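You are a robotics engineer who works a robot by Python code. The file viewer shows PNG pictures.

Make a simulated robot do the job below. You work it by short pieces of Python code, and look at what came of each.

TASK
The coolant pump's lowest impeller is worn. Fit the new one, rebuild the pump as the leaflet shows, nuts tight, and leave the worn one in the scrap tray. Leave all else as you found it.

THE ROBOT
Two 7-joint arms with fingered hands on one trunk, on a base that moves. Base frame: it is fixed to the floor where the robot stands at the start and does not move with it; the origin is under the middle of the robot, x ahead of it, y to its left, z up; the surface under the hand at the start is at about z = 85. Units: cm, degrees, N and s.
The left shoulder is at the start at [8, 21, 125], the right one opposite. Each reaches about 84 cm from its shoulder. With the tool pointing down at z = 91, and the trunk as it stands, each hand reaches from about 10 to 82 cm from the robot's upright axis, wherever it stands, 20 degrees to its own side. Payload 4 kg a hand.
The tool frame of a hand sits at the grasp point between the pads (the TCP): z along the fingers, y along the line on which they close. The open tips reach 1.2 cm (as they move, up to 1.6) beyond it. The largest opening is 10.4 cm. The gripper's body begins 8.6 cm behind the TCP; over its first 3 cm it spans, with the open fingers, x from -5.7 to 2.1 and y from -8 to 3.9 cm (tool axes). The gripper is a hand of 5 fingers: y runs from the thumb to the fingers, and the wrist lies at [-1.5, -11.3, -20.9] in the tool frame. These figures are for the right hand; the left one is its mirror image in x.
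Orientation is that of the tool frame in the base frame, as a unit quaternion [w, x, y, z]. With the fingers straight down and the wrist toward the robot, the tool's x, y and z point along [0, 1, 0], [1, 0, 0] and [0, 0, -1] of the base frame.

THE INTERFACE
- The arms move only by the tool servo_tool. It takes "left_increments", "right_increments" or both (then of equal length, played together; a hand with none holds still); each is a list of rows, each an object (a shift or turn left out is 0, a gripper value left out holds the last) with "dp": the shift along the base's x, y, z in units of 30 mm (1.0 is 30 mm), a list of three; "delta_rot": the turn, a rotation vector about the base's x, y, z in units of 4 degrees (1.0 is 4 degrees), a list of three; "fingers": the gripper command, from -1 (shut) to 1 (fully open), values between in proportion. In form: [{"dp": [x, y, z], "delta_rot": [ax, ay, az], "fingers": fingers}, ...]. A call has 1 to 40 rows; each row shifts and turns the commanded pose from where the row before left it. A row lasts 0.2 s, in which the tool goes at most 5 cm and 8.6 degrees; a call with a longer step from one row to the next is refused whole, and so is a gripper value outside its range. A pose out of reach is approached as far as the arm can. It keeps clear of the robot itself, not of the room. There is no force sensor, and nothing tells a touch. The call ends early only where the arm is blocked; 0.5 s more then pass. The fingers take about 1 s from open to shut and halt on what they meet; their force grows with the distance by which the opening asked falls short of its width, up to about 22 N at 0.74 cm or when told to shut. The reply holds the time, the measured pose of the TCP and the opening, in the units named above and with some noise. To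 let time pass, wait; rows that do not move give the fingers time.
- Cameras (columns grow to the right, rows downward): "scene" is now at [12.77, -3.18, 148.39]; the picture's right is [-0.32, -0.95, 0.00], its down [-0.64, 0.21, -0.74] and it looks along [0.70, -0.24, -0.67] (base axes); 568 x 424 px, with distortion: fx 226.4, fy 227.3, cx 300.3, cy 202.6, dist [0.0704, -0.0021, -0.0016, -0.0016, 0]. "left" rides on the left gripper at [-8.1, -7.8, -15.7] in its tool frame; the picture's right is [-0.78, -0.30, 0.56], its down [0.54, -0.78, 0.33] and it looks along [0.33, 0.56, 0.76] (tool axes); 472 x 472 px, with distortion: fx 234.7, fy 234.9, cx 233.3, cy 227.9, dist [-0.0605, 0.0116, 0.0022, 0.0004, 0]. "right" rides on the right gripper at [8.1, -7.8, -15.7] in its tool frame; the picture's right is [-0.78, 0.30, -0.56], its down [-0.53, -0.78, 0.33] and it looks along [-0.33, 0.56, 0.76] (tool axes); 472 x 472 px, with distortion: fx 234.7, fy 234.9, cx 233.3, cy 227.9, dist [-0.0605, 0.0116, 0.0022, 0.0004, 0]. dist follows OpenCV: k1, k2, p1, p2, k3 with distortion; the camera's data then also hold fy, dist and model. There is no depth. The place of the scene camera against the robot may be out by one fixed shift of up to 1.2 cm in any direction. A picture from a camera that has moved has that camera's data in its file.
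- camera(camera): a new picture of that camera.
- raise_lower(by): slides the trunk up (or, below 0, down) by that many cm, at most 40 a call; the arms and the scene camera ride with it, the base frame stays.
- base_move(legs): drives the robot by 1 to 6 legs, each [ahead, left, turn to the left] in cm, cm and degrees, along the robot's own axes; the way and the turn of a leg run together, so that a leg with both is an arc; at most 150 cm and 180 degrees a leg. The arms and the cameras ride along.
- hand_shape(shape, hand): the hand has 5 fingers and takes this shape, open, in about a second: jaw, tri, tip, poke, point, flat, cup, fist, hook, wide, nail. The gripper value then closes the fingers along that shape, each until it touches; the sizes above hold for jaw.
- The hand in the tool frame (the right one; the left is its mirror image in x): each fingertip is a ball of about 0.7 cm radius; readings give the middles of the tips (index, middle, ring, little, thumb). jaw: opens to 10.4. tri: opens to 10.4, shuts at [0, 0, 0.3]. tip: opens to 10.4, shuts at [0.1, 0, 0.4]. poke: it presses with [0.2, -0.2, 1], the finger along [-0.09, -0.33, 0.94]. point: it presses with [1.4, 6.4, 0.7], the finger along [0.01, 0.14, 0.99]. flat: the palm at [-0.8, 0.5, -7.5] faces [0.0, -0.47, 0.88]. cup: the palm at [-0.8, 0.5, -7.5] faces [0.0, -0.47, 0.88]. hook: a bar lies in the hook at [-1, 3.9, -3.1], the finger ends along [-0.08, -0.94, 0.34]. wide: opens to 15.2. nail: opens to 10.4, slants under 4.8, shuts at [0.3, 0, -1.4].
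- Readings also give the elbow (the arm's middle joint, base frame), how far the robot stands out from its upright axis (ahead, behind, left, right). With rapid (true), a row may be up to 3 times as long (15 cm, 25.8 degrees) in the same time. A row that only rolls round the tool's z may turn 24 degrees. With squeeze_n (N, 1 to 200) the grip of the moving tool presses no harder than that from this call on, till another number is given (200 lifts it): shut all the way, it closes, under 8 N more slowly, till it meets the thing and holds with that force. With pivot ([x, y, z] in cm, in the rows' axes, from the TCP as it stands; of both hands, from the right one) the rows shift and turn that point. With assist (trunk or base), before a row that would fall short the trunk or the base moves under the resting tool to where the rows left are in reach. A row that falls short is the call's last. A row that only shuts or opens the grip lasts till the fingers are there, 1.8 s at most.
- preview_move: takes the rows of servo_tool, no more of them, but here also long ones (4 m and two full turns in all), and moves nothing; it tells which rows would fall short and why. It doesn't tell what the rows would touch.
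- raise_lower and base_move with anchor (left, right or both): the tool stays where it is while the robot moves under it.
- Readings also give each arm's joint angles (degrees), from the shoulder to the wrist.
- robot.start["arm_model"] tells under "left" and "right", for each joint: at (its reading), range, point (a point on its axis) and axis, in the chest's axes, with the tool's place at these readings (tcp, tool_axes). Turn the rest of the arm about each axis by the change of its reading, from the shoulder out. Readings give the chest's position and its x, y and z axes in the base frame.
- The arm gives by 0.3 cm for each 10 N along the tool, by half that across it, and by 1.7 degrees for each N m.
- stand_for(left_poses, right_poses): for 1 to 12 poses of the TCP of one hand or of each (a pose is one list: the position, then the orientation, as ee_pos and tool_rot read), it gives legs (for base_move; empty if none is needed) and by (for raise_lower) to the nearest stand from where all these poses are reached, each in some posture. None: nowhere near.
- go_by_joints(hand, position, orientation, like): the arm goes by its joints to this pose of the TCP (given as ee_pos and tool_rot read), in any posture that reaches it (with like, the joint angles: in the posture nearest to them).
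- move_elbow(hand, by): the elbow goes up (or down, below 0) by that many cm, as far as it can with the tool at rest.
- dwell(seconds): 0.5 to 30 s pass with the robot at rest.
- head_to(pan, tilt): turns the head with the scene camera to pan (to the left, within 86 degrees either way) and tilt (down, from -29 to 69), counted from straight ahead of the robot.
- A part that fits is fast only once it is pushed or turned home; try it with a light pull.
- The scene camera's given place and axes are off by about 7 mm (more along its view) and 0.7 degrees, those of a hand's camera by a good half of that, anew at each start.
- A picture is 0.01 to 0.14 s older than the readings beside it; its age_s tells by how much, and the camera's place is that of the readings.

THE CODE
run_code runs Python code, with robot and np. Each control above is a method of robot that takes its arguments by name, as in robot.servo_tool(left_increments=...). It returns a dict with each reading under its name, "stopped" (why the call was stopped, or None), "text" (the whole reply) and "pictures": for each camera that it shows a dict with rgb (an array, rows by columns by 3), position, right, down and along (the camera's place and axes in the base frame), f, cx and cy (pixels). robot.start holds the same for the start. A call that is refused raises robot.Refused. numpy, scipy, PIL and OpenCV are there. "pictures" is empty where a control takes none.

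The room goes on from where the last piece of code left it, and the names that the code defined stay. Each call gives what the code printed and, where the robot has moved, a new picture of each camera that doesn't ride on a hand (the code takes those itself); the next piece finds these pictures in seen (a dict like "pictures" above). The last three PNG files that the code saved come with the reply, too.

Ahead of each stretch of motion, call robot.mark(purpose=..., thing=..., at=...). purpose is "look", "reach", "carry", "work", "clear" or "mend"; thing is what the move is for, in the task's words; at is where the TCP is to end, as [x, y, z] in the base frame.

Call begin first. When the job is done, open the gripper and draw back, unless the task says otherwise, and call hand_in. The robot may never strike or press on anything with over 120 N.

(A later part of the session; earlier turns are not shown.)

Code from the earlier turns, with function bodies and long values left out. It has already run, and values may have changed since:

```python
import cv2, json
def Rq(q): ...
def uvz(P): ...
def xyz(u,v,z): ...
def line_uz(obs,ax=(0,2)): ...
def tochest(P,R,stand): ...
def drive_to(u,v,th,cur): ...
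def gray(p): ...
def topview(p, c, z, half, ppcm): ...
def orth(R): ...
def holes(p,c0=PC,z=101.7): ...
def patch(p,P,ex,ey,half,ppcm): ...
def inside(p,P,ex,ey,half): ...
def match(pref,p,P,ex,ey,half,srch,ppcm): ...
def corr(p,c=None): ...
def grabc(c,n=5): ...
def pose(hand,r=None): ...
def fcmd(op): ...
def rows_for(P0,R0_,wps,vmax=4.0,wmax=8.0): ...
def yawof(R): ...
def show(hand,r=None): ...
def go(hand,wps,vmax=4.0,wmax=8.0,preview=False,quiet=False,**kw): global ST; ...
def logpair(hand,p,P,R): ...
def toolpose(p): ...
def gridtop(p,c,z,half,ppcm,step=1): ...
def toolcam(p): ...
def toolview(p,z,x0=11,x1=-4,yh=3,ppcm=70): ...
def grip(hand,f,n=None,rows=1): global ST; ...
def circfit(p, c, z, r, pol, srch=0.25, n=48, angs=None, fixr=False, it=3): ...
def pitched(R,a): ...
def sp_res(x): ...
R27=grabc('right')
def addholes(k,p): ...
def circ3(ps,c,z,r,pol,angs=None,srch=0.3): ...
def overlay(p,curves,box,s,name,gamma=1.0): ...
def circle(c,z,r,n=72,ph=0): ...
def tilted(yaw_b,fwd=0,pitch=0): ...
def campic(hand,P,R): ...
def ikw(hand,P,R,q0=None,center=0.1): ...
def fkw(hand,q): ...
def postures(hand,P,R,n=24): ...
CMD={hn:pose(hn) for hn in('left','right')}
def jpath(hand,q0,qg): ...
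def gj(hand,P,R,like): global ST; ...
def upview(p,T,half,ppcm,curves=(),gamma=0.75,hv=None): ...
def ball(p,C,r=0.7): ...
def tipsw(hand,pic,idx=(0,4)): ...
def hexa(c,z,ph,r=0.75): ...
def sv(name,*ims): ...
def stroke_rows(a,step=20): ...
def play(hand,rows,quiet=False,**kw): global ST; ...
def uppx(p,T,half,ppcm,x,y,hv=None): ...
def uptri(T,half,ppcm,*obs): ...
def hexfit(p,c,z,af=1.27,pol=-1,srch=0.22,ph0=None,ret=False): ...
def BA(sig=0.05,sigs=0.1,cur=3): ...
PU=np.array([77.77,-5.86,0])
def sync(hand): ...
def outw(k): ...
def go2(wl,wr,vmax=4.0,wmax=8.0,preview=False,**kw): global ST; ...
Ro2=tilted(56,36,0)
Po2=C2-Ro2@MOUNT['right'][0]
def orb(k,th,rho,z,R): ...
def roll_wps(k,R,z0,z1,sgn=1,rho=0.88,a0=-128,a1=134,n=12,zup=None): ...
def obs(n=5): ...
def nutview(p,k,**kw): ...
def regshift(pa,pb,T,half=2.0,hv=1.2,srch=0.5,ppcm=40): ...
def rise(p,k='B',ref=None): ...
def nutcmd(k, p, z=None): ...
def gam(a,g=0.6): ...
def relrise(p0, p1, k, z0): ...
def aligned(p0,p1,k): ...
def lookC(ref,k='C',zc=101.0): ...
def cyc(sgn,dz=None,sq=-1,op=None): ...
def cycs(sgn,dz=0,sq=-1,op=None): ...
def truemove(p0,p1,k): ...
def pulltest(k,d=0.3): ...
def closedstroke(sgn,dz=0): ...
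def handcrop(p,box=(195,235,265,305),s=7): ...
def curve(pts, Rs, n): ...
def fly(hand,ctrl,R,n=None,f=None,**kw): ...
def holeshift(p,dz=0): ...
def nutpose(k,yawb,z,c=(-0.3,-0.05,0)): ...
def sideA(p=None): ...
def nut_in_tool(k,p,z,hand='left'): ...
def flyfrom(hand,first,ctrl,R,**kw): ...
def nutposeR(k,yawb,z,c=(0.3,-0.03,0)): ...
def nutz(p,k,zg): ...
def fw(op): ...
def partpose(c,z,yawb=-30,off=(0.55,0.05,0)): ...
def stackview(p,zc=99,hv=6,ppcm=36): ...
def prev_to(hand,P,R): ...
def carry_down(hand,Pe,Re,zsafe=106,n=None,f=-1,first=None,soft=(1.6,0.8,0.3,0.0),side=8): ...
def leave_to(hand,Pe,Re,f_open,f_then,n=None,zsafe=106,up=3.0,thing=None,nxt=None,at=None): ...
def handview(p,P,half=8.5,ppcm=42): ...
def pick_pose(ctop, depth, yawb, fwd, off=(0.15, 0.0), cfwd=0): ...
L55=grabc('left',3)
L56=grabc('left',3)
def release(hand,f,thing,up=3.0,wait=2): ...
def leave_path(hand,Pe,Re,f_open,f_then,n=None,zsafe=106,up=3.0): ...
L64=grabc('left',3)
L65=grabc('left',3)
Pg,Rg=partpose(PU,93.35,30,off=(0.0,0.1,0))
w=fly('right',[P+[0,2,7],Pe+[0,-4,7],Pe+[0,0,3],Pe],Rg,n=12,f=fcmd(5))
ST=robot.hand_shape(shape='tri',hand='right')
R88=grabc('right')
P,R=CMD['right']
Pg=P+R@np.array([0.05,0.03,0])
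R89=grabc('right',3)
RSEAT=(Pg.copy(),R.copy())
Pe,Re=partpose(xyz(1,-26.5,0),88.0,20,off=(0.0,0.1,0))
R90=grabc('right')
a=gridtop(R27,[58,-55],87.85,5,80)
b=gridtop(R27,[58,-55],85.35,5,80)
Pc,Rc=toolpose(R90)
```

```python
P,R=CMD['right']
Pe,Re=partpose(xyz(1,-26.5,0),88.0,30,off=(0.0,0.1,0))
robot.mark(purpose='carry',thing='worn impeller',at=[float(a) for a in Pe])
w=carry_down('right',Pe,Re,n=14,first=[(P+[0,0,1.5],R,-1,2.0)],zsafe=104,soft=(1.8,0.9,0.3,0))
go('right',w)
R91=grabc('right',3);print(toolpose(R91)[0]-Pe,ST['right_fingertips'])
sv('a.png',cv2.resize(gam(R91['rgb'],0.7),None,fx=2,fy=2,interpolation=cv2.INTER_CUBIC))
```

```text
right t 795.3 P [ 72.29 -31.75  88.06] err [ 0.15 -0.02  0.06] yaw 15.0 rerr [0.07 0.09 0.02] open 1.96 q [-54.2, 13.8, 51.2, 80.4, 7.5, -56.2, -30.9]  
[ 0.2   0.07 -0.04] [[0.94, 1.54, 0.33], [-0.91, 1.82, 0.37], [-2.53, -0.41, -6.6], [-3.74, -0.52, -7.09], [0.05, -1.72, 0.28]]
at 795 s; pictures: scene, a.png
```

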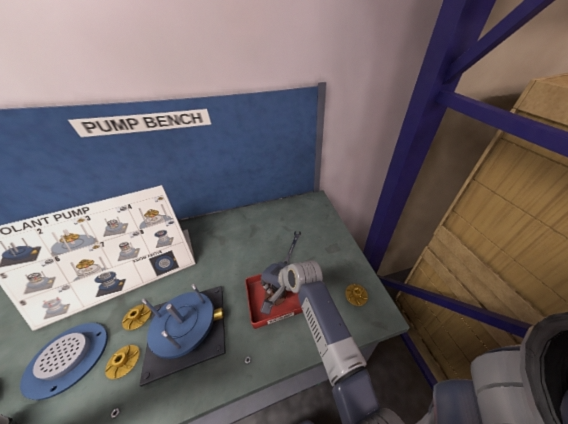

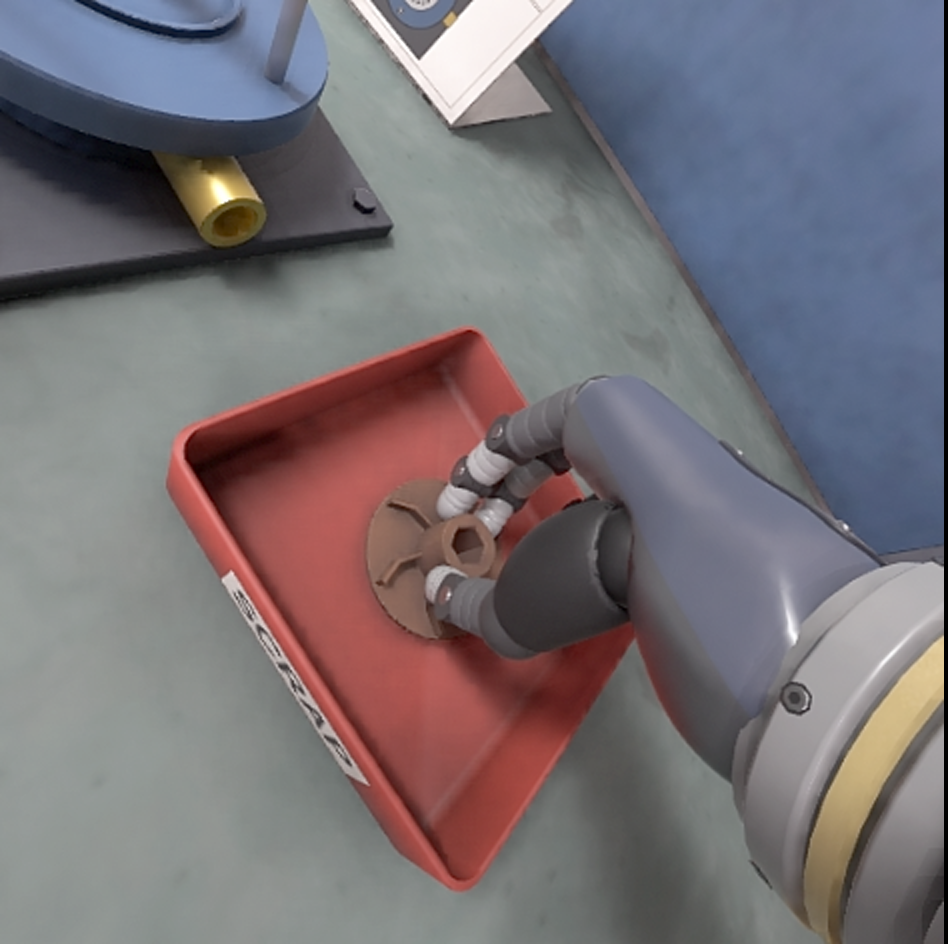

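```python
P,R=CMD['right']
go('right',[(P+[0,0,-0.2],R,-1)],quiet=True)
release('right',fcmd(4.8),'worn impeller')
P,R=CMD['right']
Pg,Rg=partpose([58.4,-54.4],87.55,30,off=(0.0,0.1,0))
robot.mark(purpose='reach',thing='new impeller',at=[float(a) for a in Pg])
Pe=Pg+[0,0,3.6]
w=flyfrom('right',[(P+[0,0,1.2],R,fcmd(4.8)),(P+[0,0,3.2],R,fcmd(4.8))],[P+[0,0,8],Pe+[0,0,5],Pe],Rg,n=11,f=fcmd(5))
go('right',w);print(uvz(ST['right_elbow']))
R92=grabc('right');Pc,Rc=toolpose(R92);print(Pc,Pc-Pe)
sv('a.png',gam(gridtop(R92,Pg,87.85,5,80),0.8),cv2.resize(gam(R92['rgb'],0.7),None,fx=1.7,fy=1.7,interpolation=cv2.INTER_CUBIC))
```

```text
released [[0.81, 3.18, 0.47], [-0.77, 3.12, 0.41], [0.05, -3.2, 0.31]]
right t 801.0 P [ 58.34 -54.53  91.38] err [ 0.04 -0.1   0.23] yaw 15.0 rerr [ 0.16  0.02 -0.05] open 4.98 q [-21.4, 11.4, 67.1, 91.3, 25.3, -86.0, -75.0]  
[-36.14 -38.03 107.43]
[ 58.37 -54.34  91.38] [0.06 0.09 0.23]
at 801 s; pictures: scene, a.png
```

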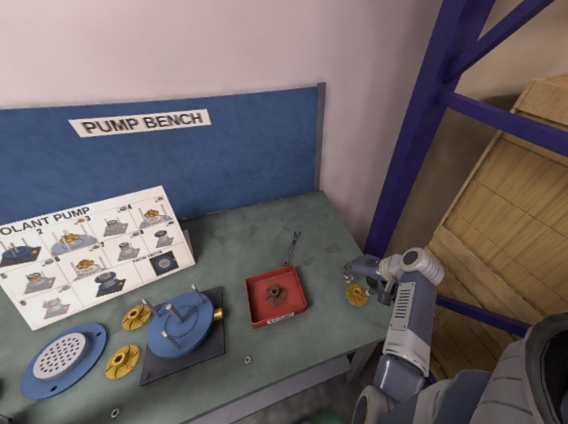

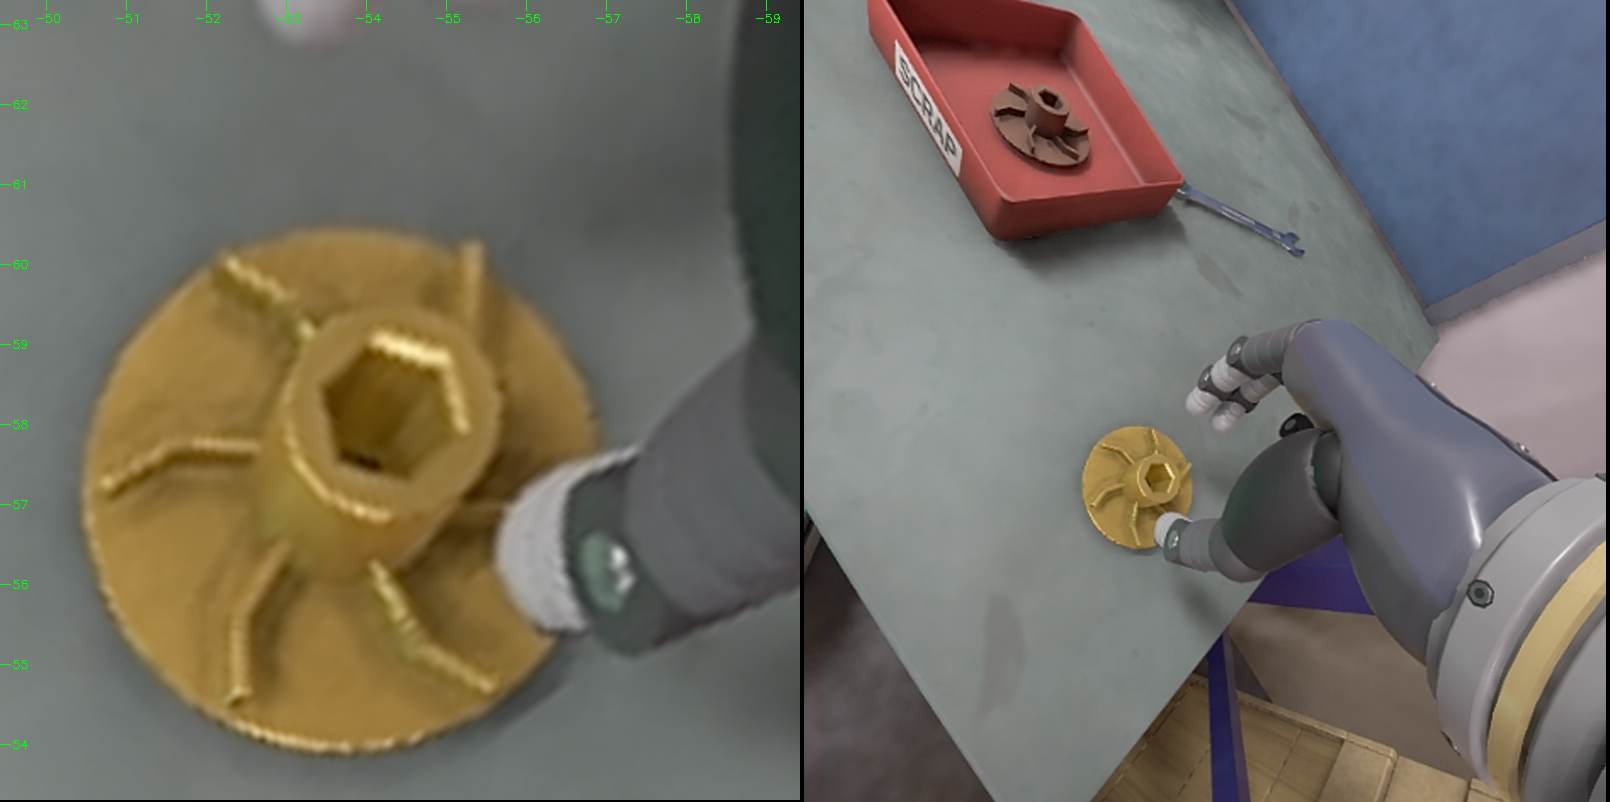

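```python
Pg=Pg+[-0.27,-0.02,-0.17]
go('right',[(Pg+[0,0,2.0],Rg,fcmd(4.8)),(Pg+[0,0,0.8],Rg,fcmd(4.5)),(Pg,Rg,fcmd(4.2))],quiet=True)
grip('right',-1,15)
assert 1.8<ST['right_opening']<2.8
play('right',[{'dp':[0,0,0],'fingers':-1.0}]*1,quiet=True)
R93=grabc('right',3);print(toolpose(R93)[0])
Pe=RSEAT[0]*[1,1,0]+[0,0,103.6];Re=RSEAT[1]
robot.mark(purpose='carry',thing='new impeller',at=[float(a) for a in RSEAT[0]])
w=flyfrom('right',[(Pg+[0,0,0.6],Rg,-1),(Pg+[0,0,2],Rg,-1)],[Pg+[0,0,17],(0.75*Pe+0.25*Pg)*[1,1,0]+[0,0,112],Pe+[0,0,4],Pe],Re,n=22,f=-1)
print(np.round([uvz(a[0]) for a in w],1)[-12:])
go('right',w)
print(ST['right_fingertips'])
R94=grabc('right');Pc,Rc=toolpose(R94);print(Pc)
sv('a.png',*[cv2.resize(gam(p['rgb'][190:360,130:300],0.7),None,fx=5,fy=5,interpolation=cv2.INTER_CUBIC) for p in (R90,R94)])
```

```text
right t 803.8 P [ 58.01 -54.63  87.36] err [-0.02 -0.18 -0.02] yaw 15.0 rerr [ 0.16  0.02 -0.05] open 2.1 q [-22.0, 8.8, 67.1, 85.0, 28.1, -79.2, -77.9]  
[0.84, 1.75, 0.4] [0.11, -1.82, 0.13]
[ 58.06 -54.39  87.41]
[[ -3.  -21.2 107.1]
 [ -2.5 -16.8 107.5]
 [ -2.  -12.8 107.7]
 [ -1.6  -9.3 107.5]
 [ -1.2  -6.4 107.2]
 [ -0.9  -4.2 106.7]
 [ -0.7  -2.5 106.2]
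 [ -0.6  -1.4 105.5]
 [ -0.5  -0.7 104.9]
 [ -0.5  -0.3 104.4]
 [ -0.4  -0.1 103.9]
 [ -0.4  -0.1 103.6]]
right t 811.6 P [ 77.7   -5.92 103.6 ] err [ 0.01 -0.09  0.  ] yaw 15.0 rerr [-0.02  0.16 -0.05] open 1.96 q [-65.4, 44.7, 32.6, 68.2, -26.2, -69.6, 4.9]  
[[0.95, 1.57, 0.39], [-0.93, 1.66, 0.44], [-2.49, -0.37, -6.47], [-3.7, -0.47, -7.08], [0.03, -1.8, 0.33]]
[ 77.75  -5.82 103.59]
at 812 s; pictures: scene, a.png
```

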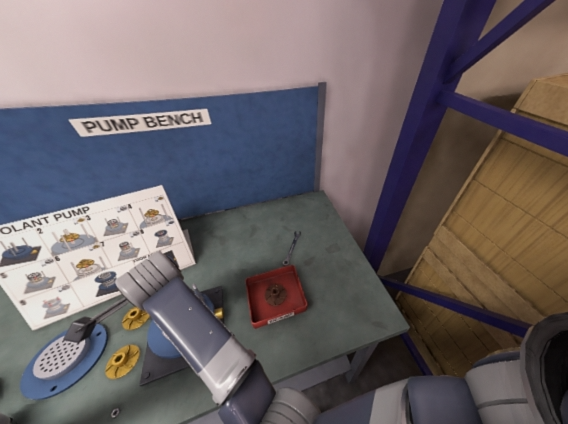

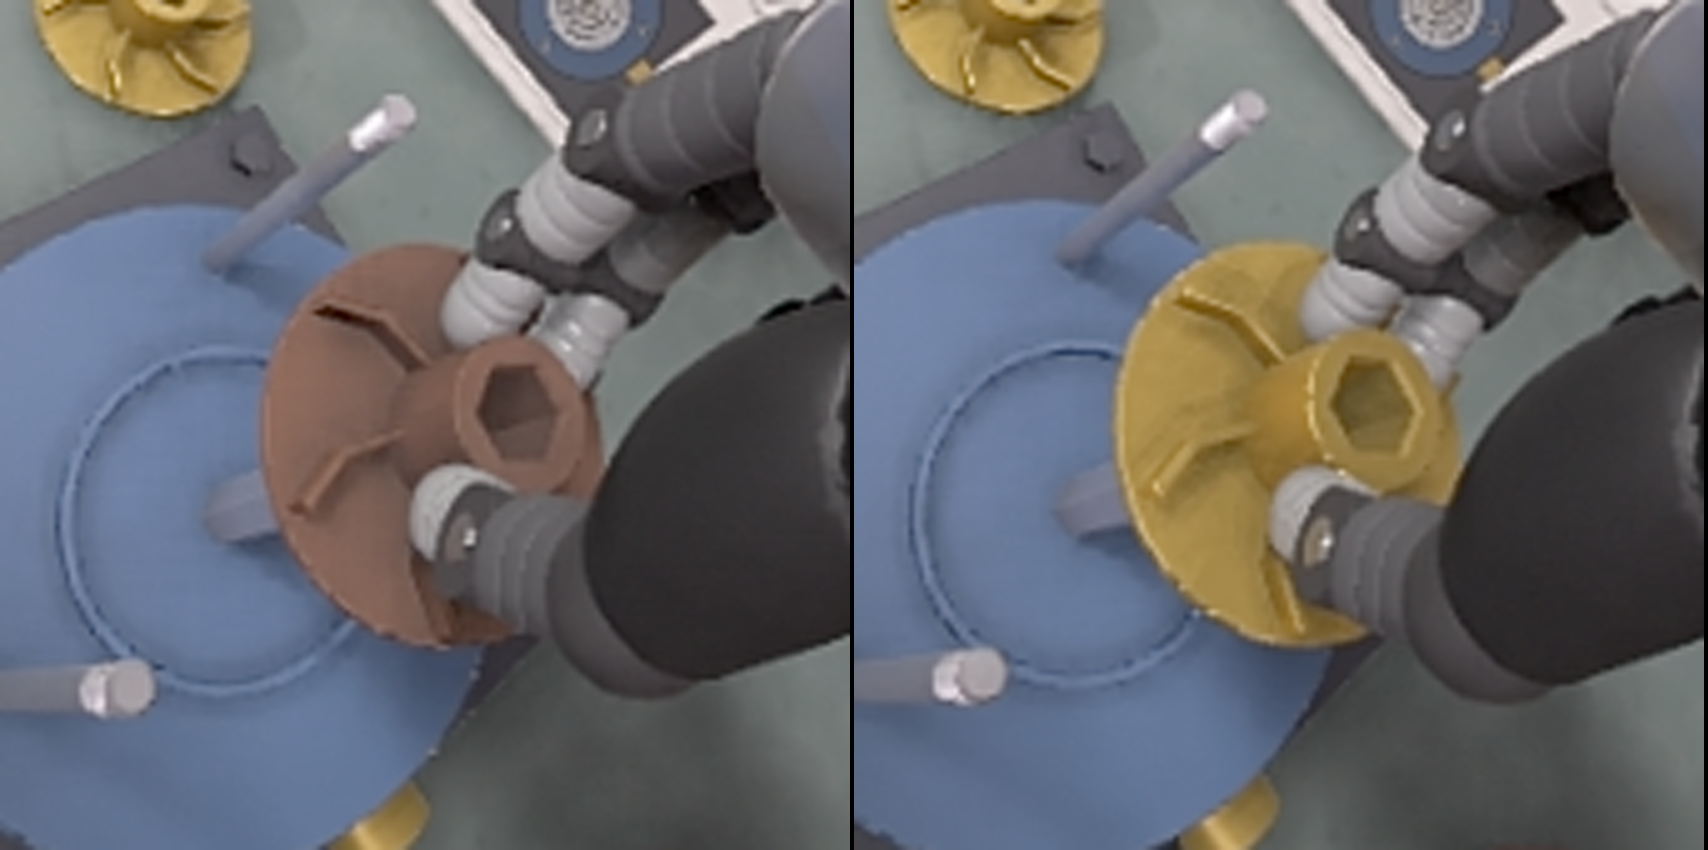

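```python
ROD={k:PU[:2]+6.6*np.array([np.cos(np.radians(a)),np.sin(np.radians(a))]) for k,a in (('A',165),('B',-75),('C',45))}
def rodviews(p,keys='AC',z=101.07):
    ims=[]
    for k in keys:
        a=gam(topview(p,ROD[k],z,1.2,120),0.8).copy();cv2.circle(a,(144,144),int(0.33*120),(0,255,0),1,cv2.LINE_AA);ims.append(a)
    return np.hstack(ims)
sv('a.png',np.vstack([rodviews(p) for p in (R88,R90,R94)]))
for p in (R90,R94):
    Pc,Rc=toolpose(p)
    zt=Pc[2]+(0.35 if p is R90 else 0.45)
    print(Pc,circfit(p,Pc+Rc@[0,0.1,0],zt-2.55,3.6,0,srch=0.35,angs=np.arange(50,190,5),fixr=True),circfit(p,Pc+Rc@[0,0.1,0],zt,1.35,0,srch=0.2,angs=np.arange(-70,30,5),fixr=True))
    print(circfit(p,PU,91.1,4.05,0,srch=0.3,angs=np.arange(80,230,5)))
sv('b.png',gam(gridtop(R94,Pc,Pc[2]+0.45,4,100),0.8),gam(gridtop(R94,Pc,Pc[2]-2.1,4,100),0.8))
```

```text
[ 78.03  -5.64 103.47] (array([ 78.2 ,  -5.75, 101.27]), 3.6, np.float64(0.04387501134685445), 27) (array([ 78.07,  -5.72, 103.82]), 1.35, np.float64(0.007873779680018012), 18)
(array([77.7 , -5.66, 91.1 ]), np.float64(3.8452705049090605), np.float64(0.0467611401609771), 30)
[ 77.75  -5.82 103.59] (array([ 77.94,  -5.85, 101.49]), 3.6, np.float64(0.01704452326659389), 28) (array([ 77.81,  -5.82, 104.04]), 1.35, np.float64(0.014979545501381586), 20)
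(array([77.52, -5.7 , 91.1 ]), np.float64(3.8410245355961887), np.float64(0.039520974309880774), 29)
at 812 s; pictures: a.png, b.png
```

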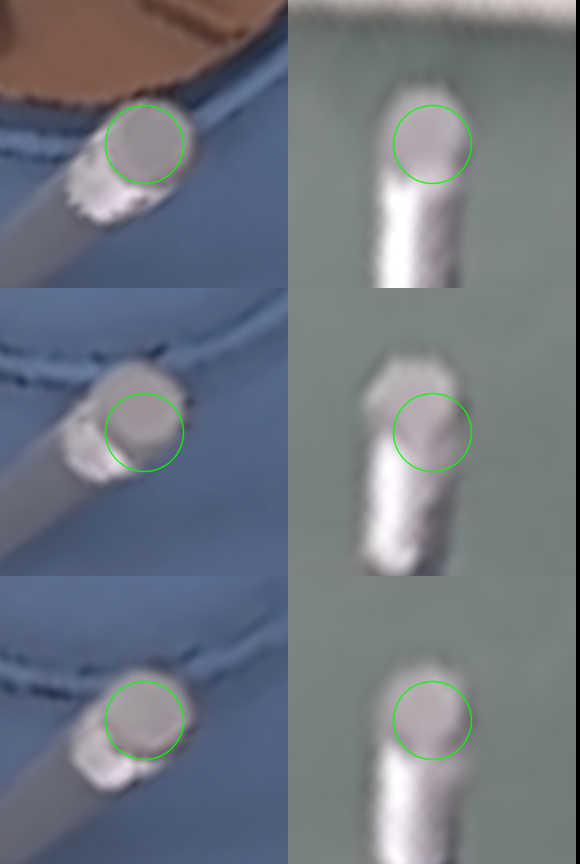

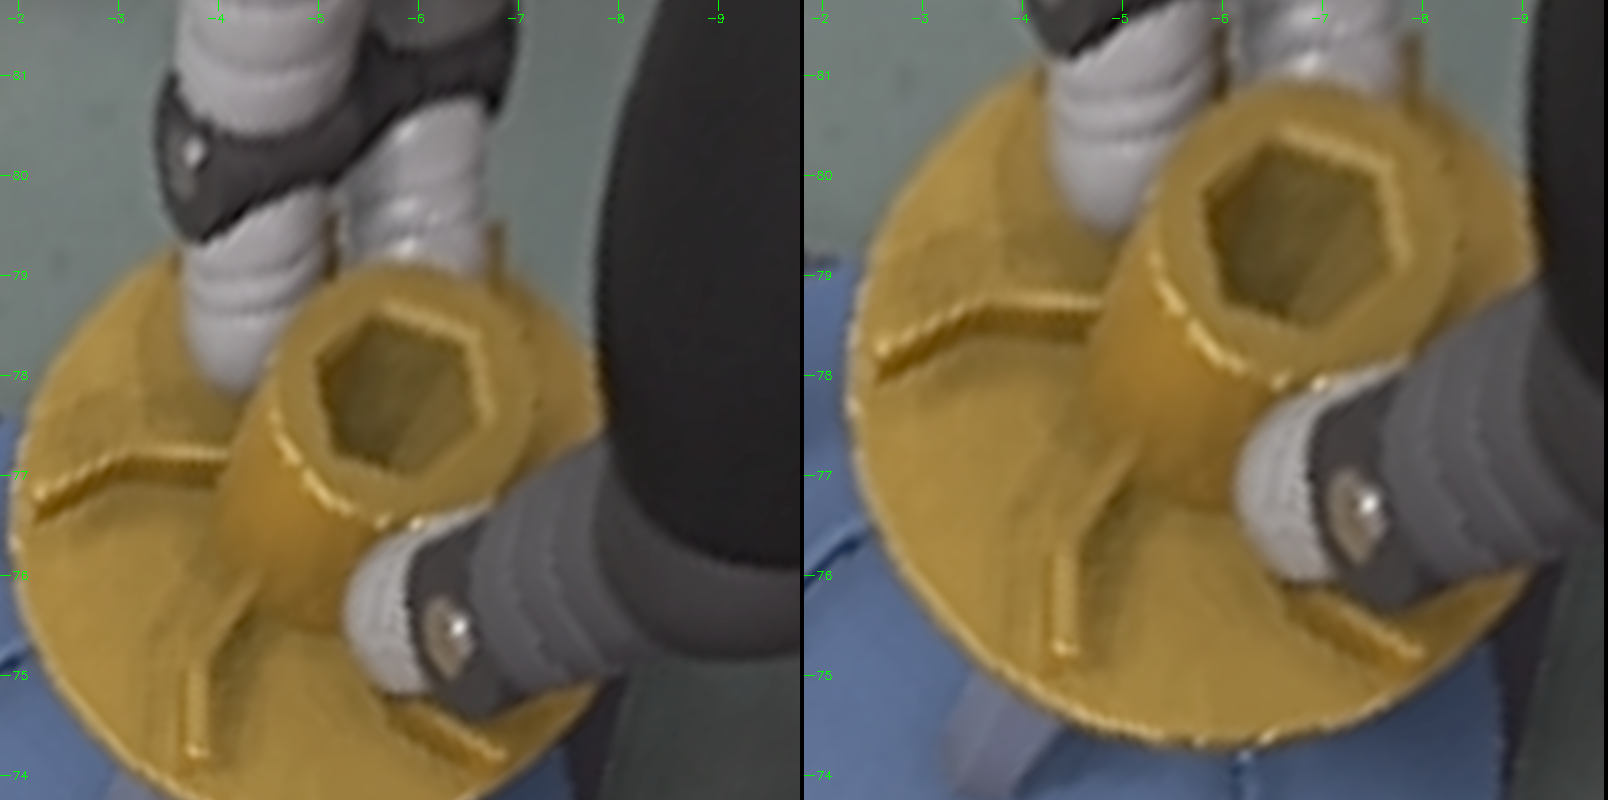

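```python
P,R=CMD['right']
go('right',[(P+[0,0,-0.8],R,-1),(P+[0,0,-2.3],R,-1,0.3),(P+[0,0,-3.5],R,-1,0.6)])
print(ST['right_fingertips'])
R95=grabc('right',3)
sv('a.png',*[cv2.resize(gam(p['rgb'][190:360,130:300],0.7),None,fx=4,fy=4,interpolation=cv2.INTER_CUBIC) for p in (R94,R95)])
```

```text
right t 813.5 P [ 77.82  -5.87 100.2 ] err [ 0.13 -0.04  0.1 ] yaw 15.0 rerr [ 0.    0.   -0.05] open 1.95 q [-65.9, 42.4, 34.2, 65.0, -26.3, -64.1, 6.0]  
[[0.77, 1.64, 0.42], [-0.93, 1.66, 0.44], [-2.49, -0.37, -6.47], [-3.7, -0.47, -7.08], [0.03, -1.8, 0.33]]
at 814 s; pictures: scene, a.png
```

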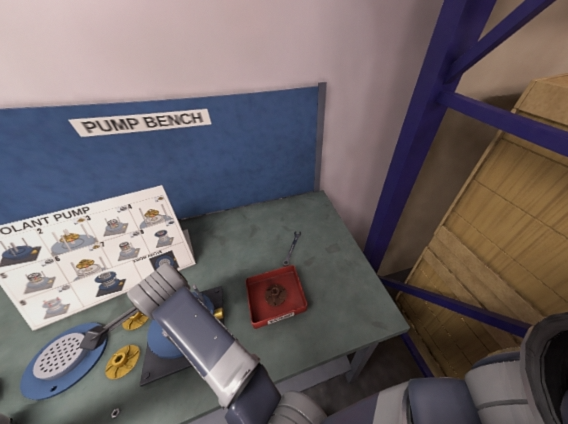

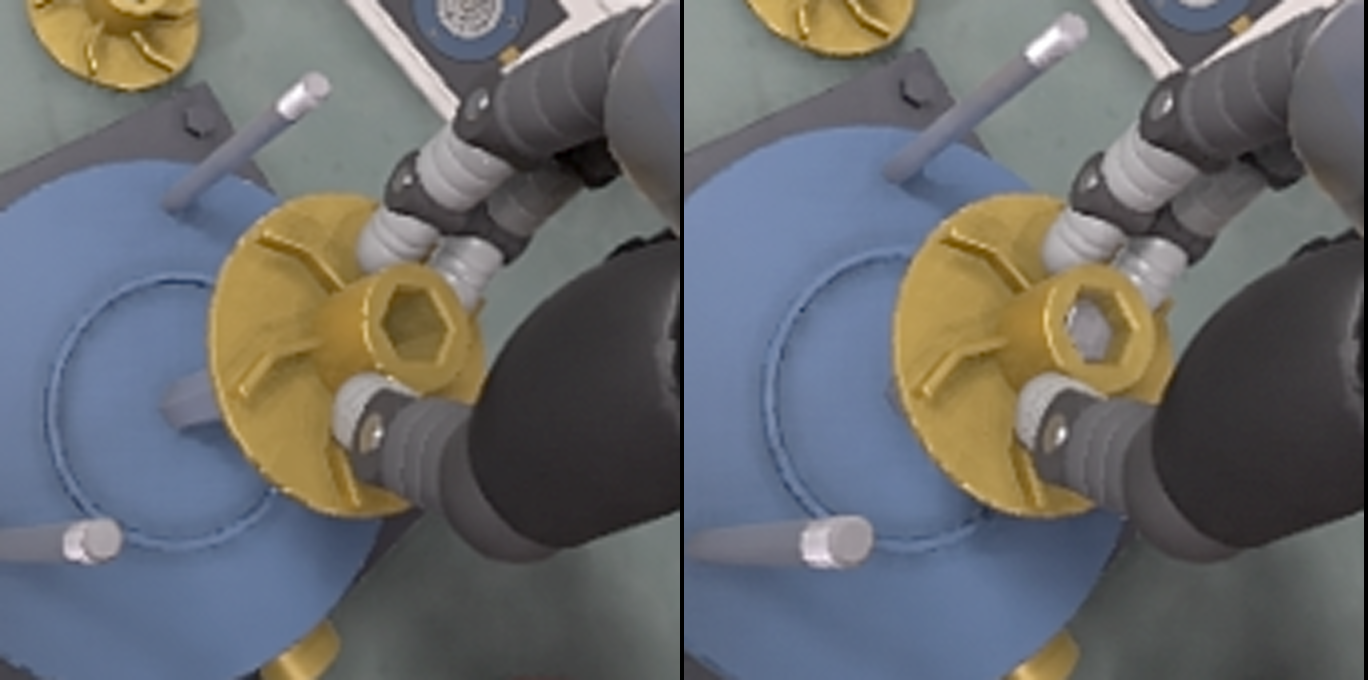

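```python
P,R=CMD['right']
Ps=P*[1,1,0]+[0,0,93.0]
go('right',[(Ps+[0,0,1.2],R,-1,1.2),(Ps+[0,0,0.5],R,-1),(Ps,R,-1,0.25)])
print(ST['right_fingertips'])
R96=grabc('right',3);print(toolpose(R96)[0],toolpose(R89)[0])
sv('a.png',*[cv2.resize(gam(p['rgb'][190:360,130:300],0.7),None,fx=4,fy=4,interpolation=cv2.INTER_CUBIC) for p in (R89,R96)])
```

```text
right t 815.4 P [77.82 -5.81 93.11] err [0.13 0.02 0.11] yaw 15.0 rerr [ 0.11 -0.23 -0.05] open 1.96 q [-64.2, 38.9, 33.9, 55.9, -26.0, -52.7, 9.5]  
[[0.77, 1.64, 0.42], [-0.93, 1.66, 0.44], [-2.49, -0.37, -6.47], [-3.7, -0.47, -7.08], [0.03, -1.8, 0.33]]
[77.76 -5.86 93.21] [77.83 -5.68 93.29]
at 815 s; pictures: scene, a.png
```

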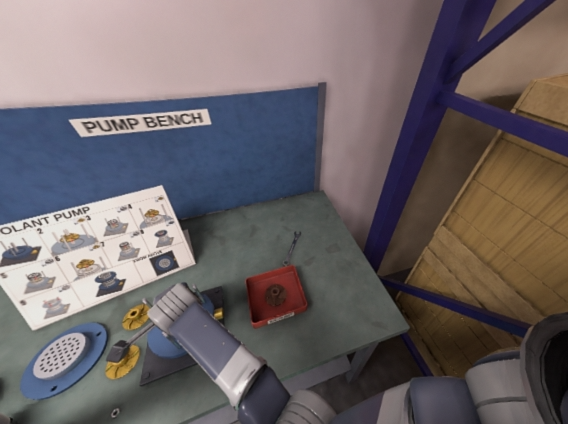

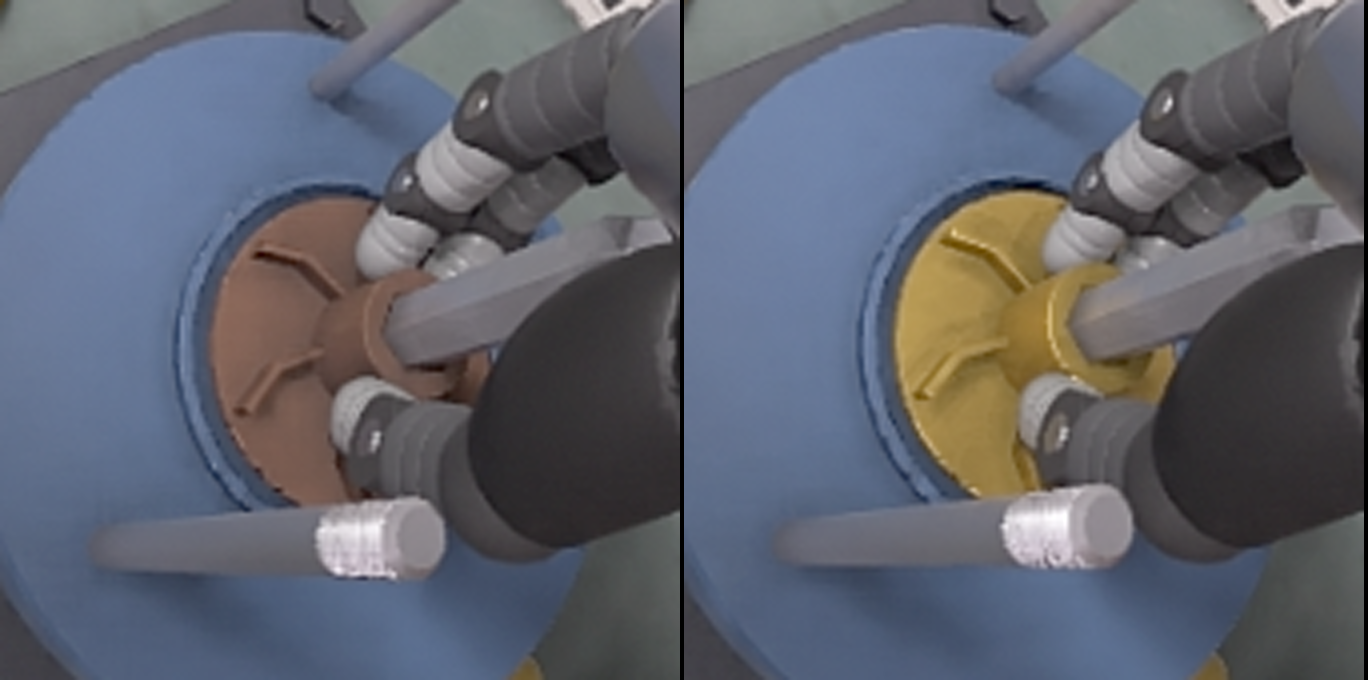

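```python
release('right',fcmd(4.8),'new impeller',up=10)
P,R=CMD['right']
robot.mark(purpose='clear',thing='new impeller',at=[float(a) for a in Po2])
w=flyfrom('right',[(P+[0,0,1.2],R,fcmd(4.8)),(P*[1,1,0]+[0,0,102.4],R,fcmd(4.8),2.2)],[P*[1,1,0]+[0,0,107],Po2+[0,8,9],Po2+[0,0,4],Po2],Ro2,n=12,f=fcmd(4.8))
print(np.round([uvz(a[0]) for a in w],1))
go('right',w)
R97=grabc('right');L67=grabc('left')
print(ST['left_fingertips'],ST['left_opening'])
sv('a.png',upview(R97,PU+[0,0,95],8.5,55,hv=7,gamma=0.6),*[cv2.resize(gam(p['rgb'][190:360,160:330],0.7),None,fx=3,fy=3,interpolation=cv2.INTER_CUBIC) for p in (L65,L67)])
```

```text
released [[0.93, 3.03, 0.41], [-0.84, 3.29, 0.38], [-0.08, -3.27, 0.25]]
[[ -0.4  -0.1  94.2]
 [ -0.4  -0.1 102.4]
 [ -0.4  -0.3 103.2]
 [ -0.3  -1.  104.2]
 [ -0.1  -2.7 105.2]
 [  0.3  -5.2 106. ]
 [  0.8  -8.5 106.4]
 [  1.4 -12.  106.2]
 [  2.  -15.3 105.5]
 [  2.6 -18.1 104.3]
 [  3.  -20.  103. ]
 [  3.3 -21.1 101.7]
 [  3.4 -21.6 100.6]
 [  3.4 -21.6  99.9]]
right t 820.7 P [ 75.65 -27.78  99.9 ] err [-0.17 -0.14  0.02] yaw 40.9 rerr [-0.18 -0.2  -0.33] open 4.84 q [-40.3, 12.4, 47.6, 83.3, 61.1, -63.6, -79.6]  
[[-0.83, 4.76, 0.37], [0.84, 5.1, 0.42], [2.51, -0.43, -6.49], [3.65, -0.63, -6.99], [-0.03, -5.47, 0.3]] 9.07
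at 821 s; pictures: scene, a.png
```

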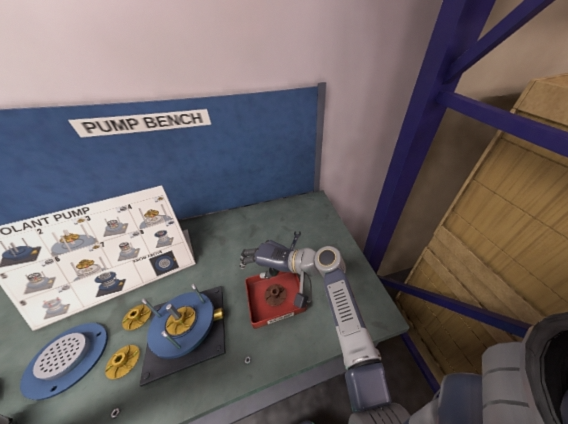

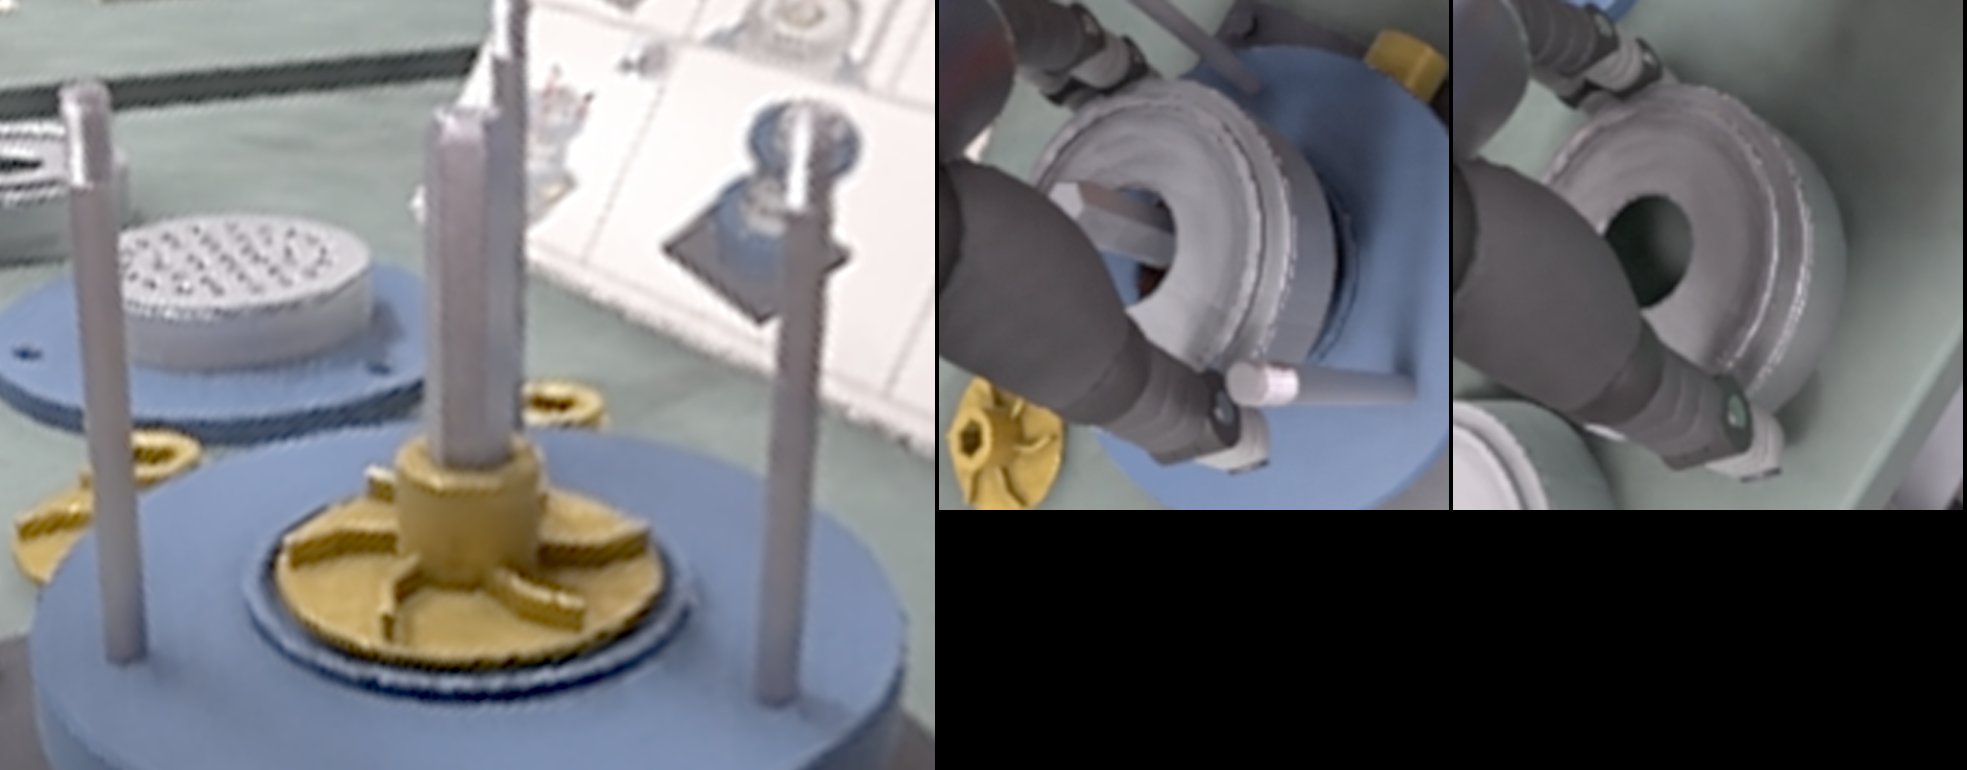

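```python
P,R=CMD['left']
robot.mark(purpose='carry',thing='lowest chamber',at=[77.4,-6.1,92.7])
go('left',[(P+[0,0,0.6],R,-1,0.3),(P+[0,0,1.6],R,-1,0.5)],squeeze_n=200)
print(ST['left_fingertips'],ST['left_opening'])
L68=grabc('left')
def hole_in_tool(p,zt=-0.9,c0=(0.5,0.1),angs=None):
    q=toolcam(p)
    return circfit(q,c0,zt,1.59,0,srch=0.35,angs=angs if angs is not None else np.arange(70,250,8))
for p in (L55,L56,L64,L65,L67,L68):print(hole_in_tool(p))
sv('a.png',*[cv2.resize(gam(p['rgb'][190:360,160:330],0.7),None,fx=4,fy=4,interpolation=cv2.INTER_CUBIC) for p in (L67,L68)])
```

```text
left t 822.0 P [74.44 31.87 88.79] err [-0.03  0.01  0.14] yaw -45.0 rerr [-0.22 -0.09  0.03] open 3.81 q [36.4, 56.2, 90.1, 48.7, -33.3, -89.0, -127.1]  
[[-0.82, 2.56, 0.35], [0.81, 3.21, 0.42], [2.51, -0.43, -6.49], [3.65, -0.63, -6.99], [-0.33, -1.78, 0.19]] 3.81
(array([ 0.39,  0.07, -0.9 ]), np.float64(1.4493404109571577), np.float64(0.025887562956434573), 23)
(array([ 0.57,  0.2 , -0.9 ]), np.float64(1.5683210171083184), np.float64(0.017629803724705795), 22)
(array([ 0.76,  0.03, -0.9 ]), np.float64(1.6424114726565993), np.float64(0.016945073296383062), 22)
(array([ 0.86, -0.04, -0.9 ]), np.float64(1.7632203911166802), np.float64(0.015697255573844826), 21)
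(array([ 0.63, -0.26, -0.9 ]), np.float64(1.5295685564511492), np.float64(0.00899747129536288), 23)
(array([-0.04,  0.07, -0.9 ]), np.float64(1.3353591067539554), np.float64(0.07755442902991927), 19)
at 822 s; pictures: scene, a.png
```

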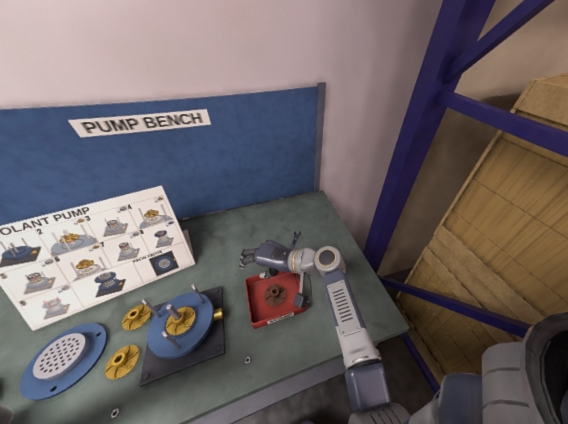

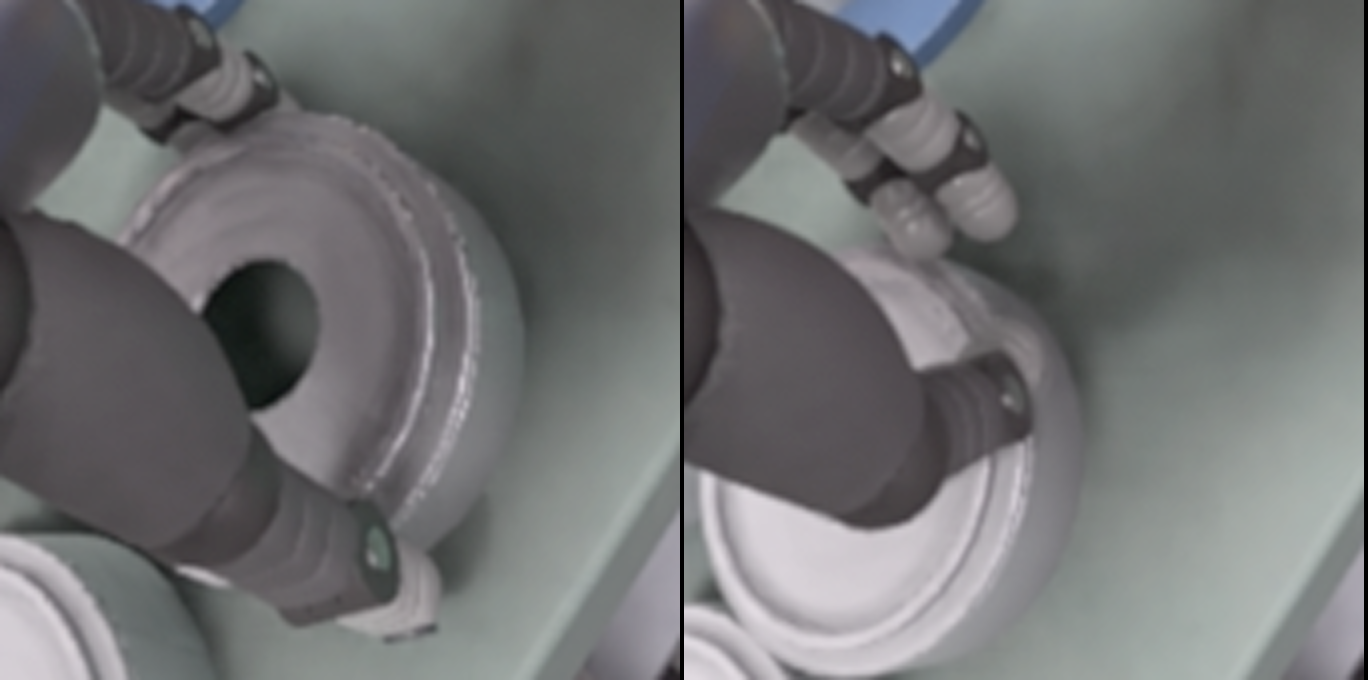

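```python
L69=grabc('left');Pc,Rc=toolpose(L69);print(Pc)
sv('a.png',cv2.resize(gam(L69['rgb'],0.7),None,fx=2,fy=2,interpolation=cv2.INTER_CUBIC),gam(gridtop(L69,xyz(-12,41,0),87.85,13,36),0.7))
```

```text
[74.36 32.12 88.6 ]
at 822 s; pictures: a.png
```

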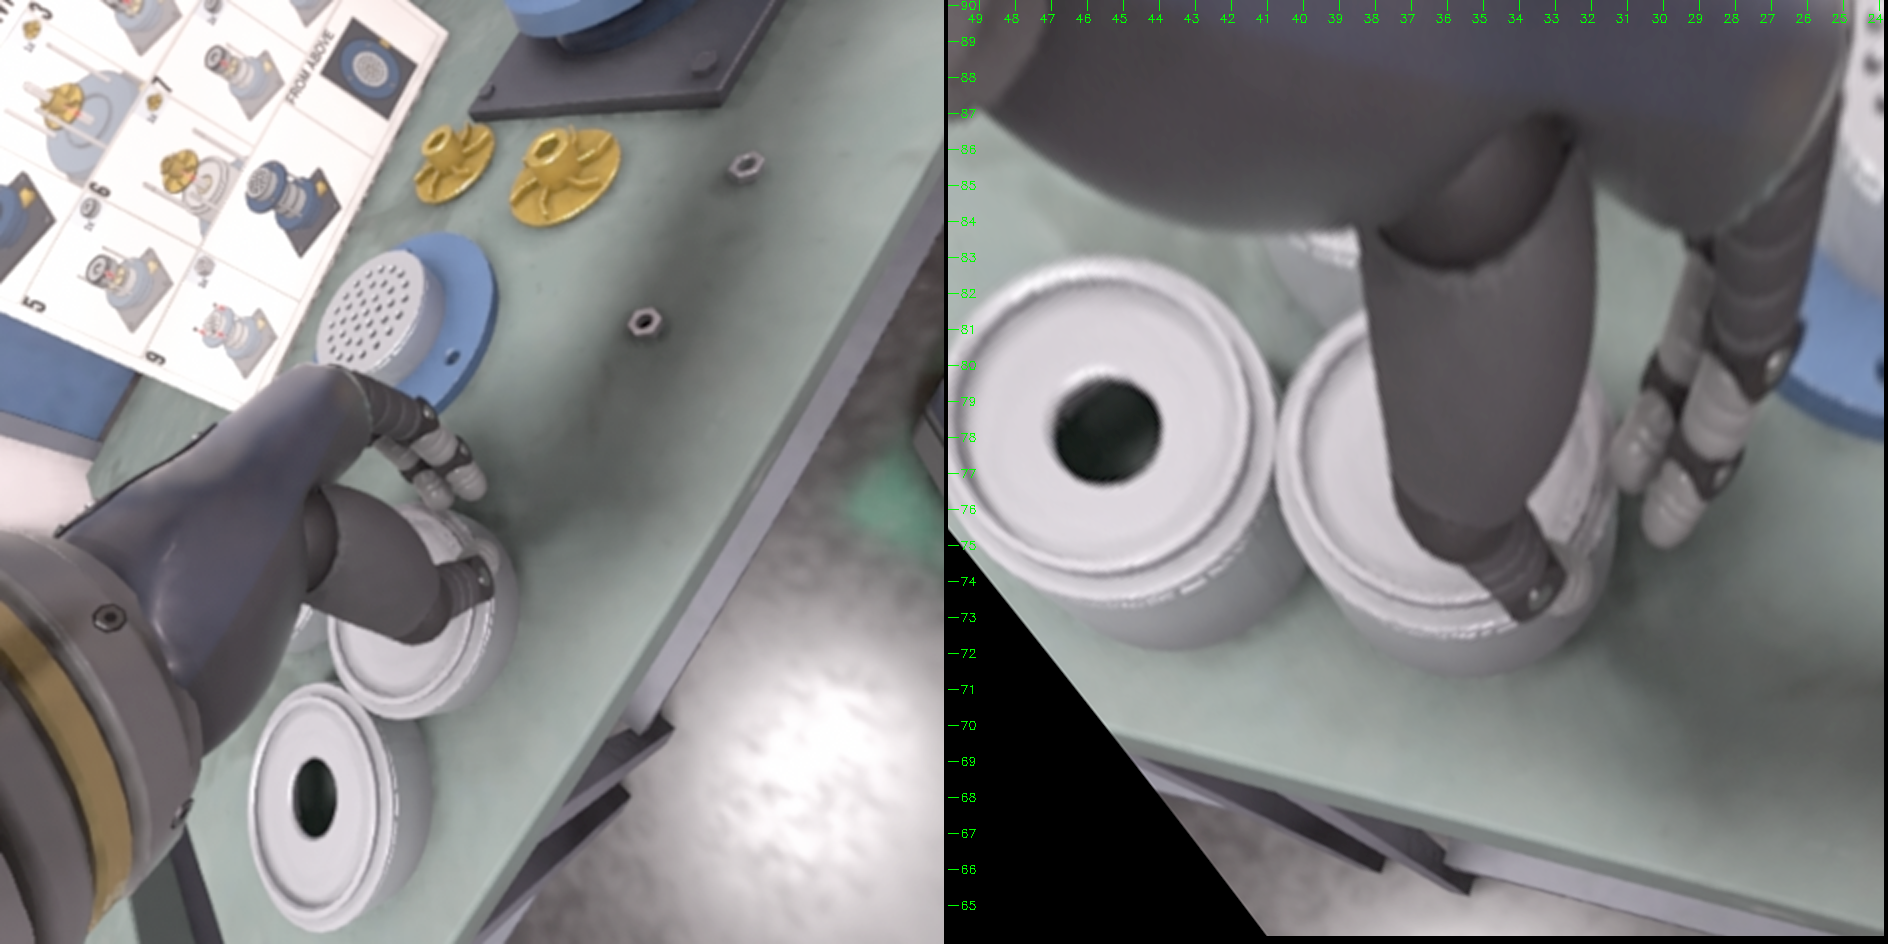

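```python
P,R=CMD['left']
C1=np.array([77.1,35.95,87.85])
Pg,Rg=pick_pose(C1,0.78,-15,1.5,off=(0.4,0.1))
robot.mark(purpose='mend',thing='lowest chamber',at=[float(a) for a in Pg])
go('left',[(P+[0,0,0.6],R,fcmd(6)),(P+[0,0,1.6],R,1.0)],quiet=True)
w=fly('left',[P+[0,0,3],Pg+[0,0,4.5],Pg+[0,0,2.8]],Rg,n=4,f=1.0)
go('left',w)
print(ST['left_fingertips'])
L70=grabc('left');Pc,Rc=toolpose(L70);print(Pc-CMD['left'][0])
c=circfit(L70,C1,87.85,1.59,1,srch=0.4,angs=np.arange(150,330,8));print(c,Rc.T@(c[0]-(Pc-[0,0,2.8])))
sv('a.png',gam(gridtop(L70,C1,87.85,8,50),0.8))
```

```text
left t 825.2 P [76.86 35.74 89.82] err [ 0.05  0.09 -0.05] yaw -29.8 rerr [-0.16  0.12  0.16] open 9.66 q [41.5, 59.2, 92.5, 44.8, -31.7, -82.1, -117.2]  
[[-0.89, 5.89, 0.33], [0.94, 5.86, 0.33], [2.52, -0.66, -5.53], [3.59, -0.85, -6.25], [0.01, -5.89, 0.23]]
[-0.24  0.13 -0.11]
(array([77.24, 35.86, 87.85]), np.float64(1.5193470502396862), np.float64(0.011767445309109226), 23) [ 0.4   0.56 -0.88]
at 826 s; pictures: scene, a.png
```

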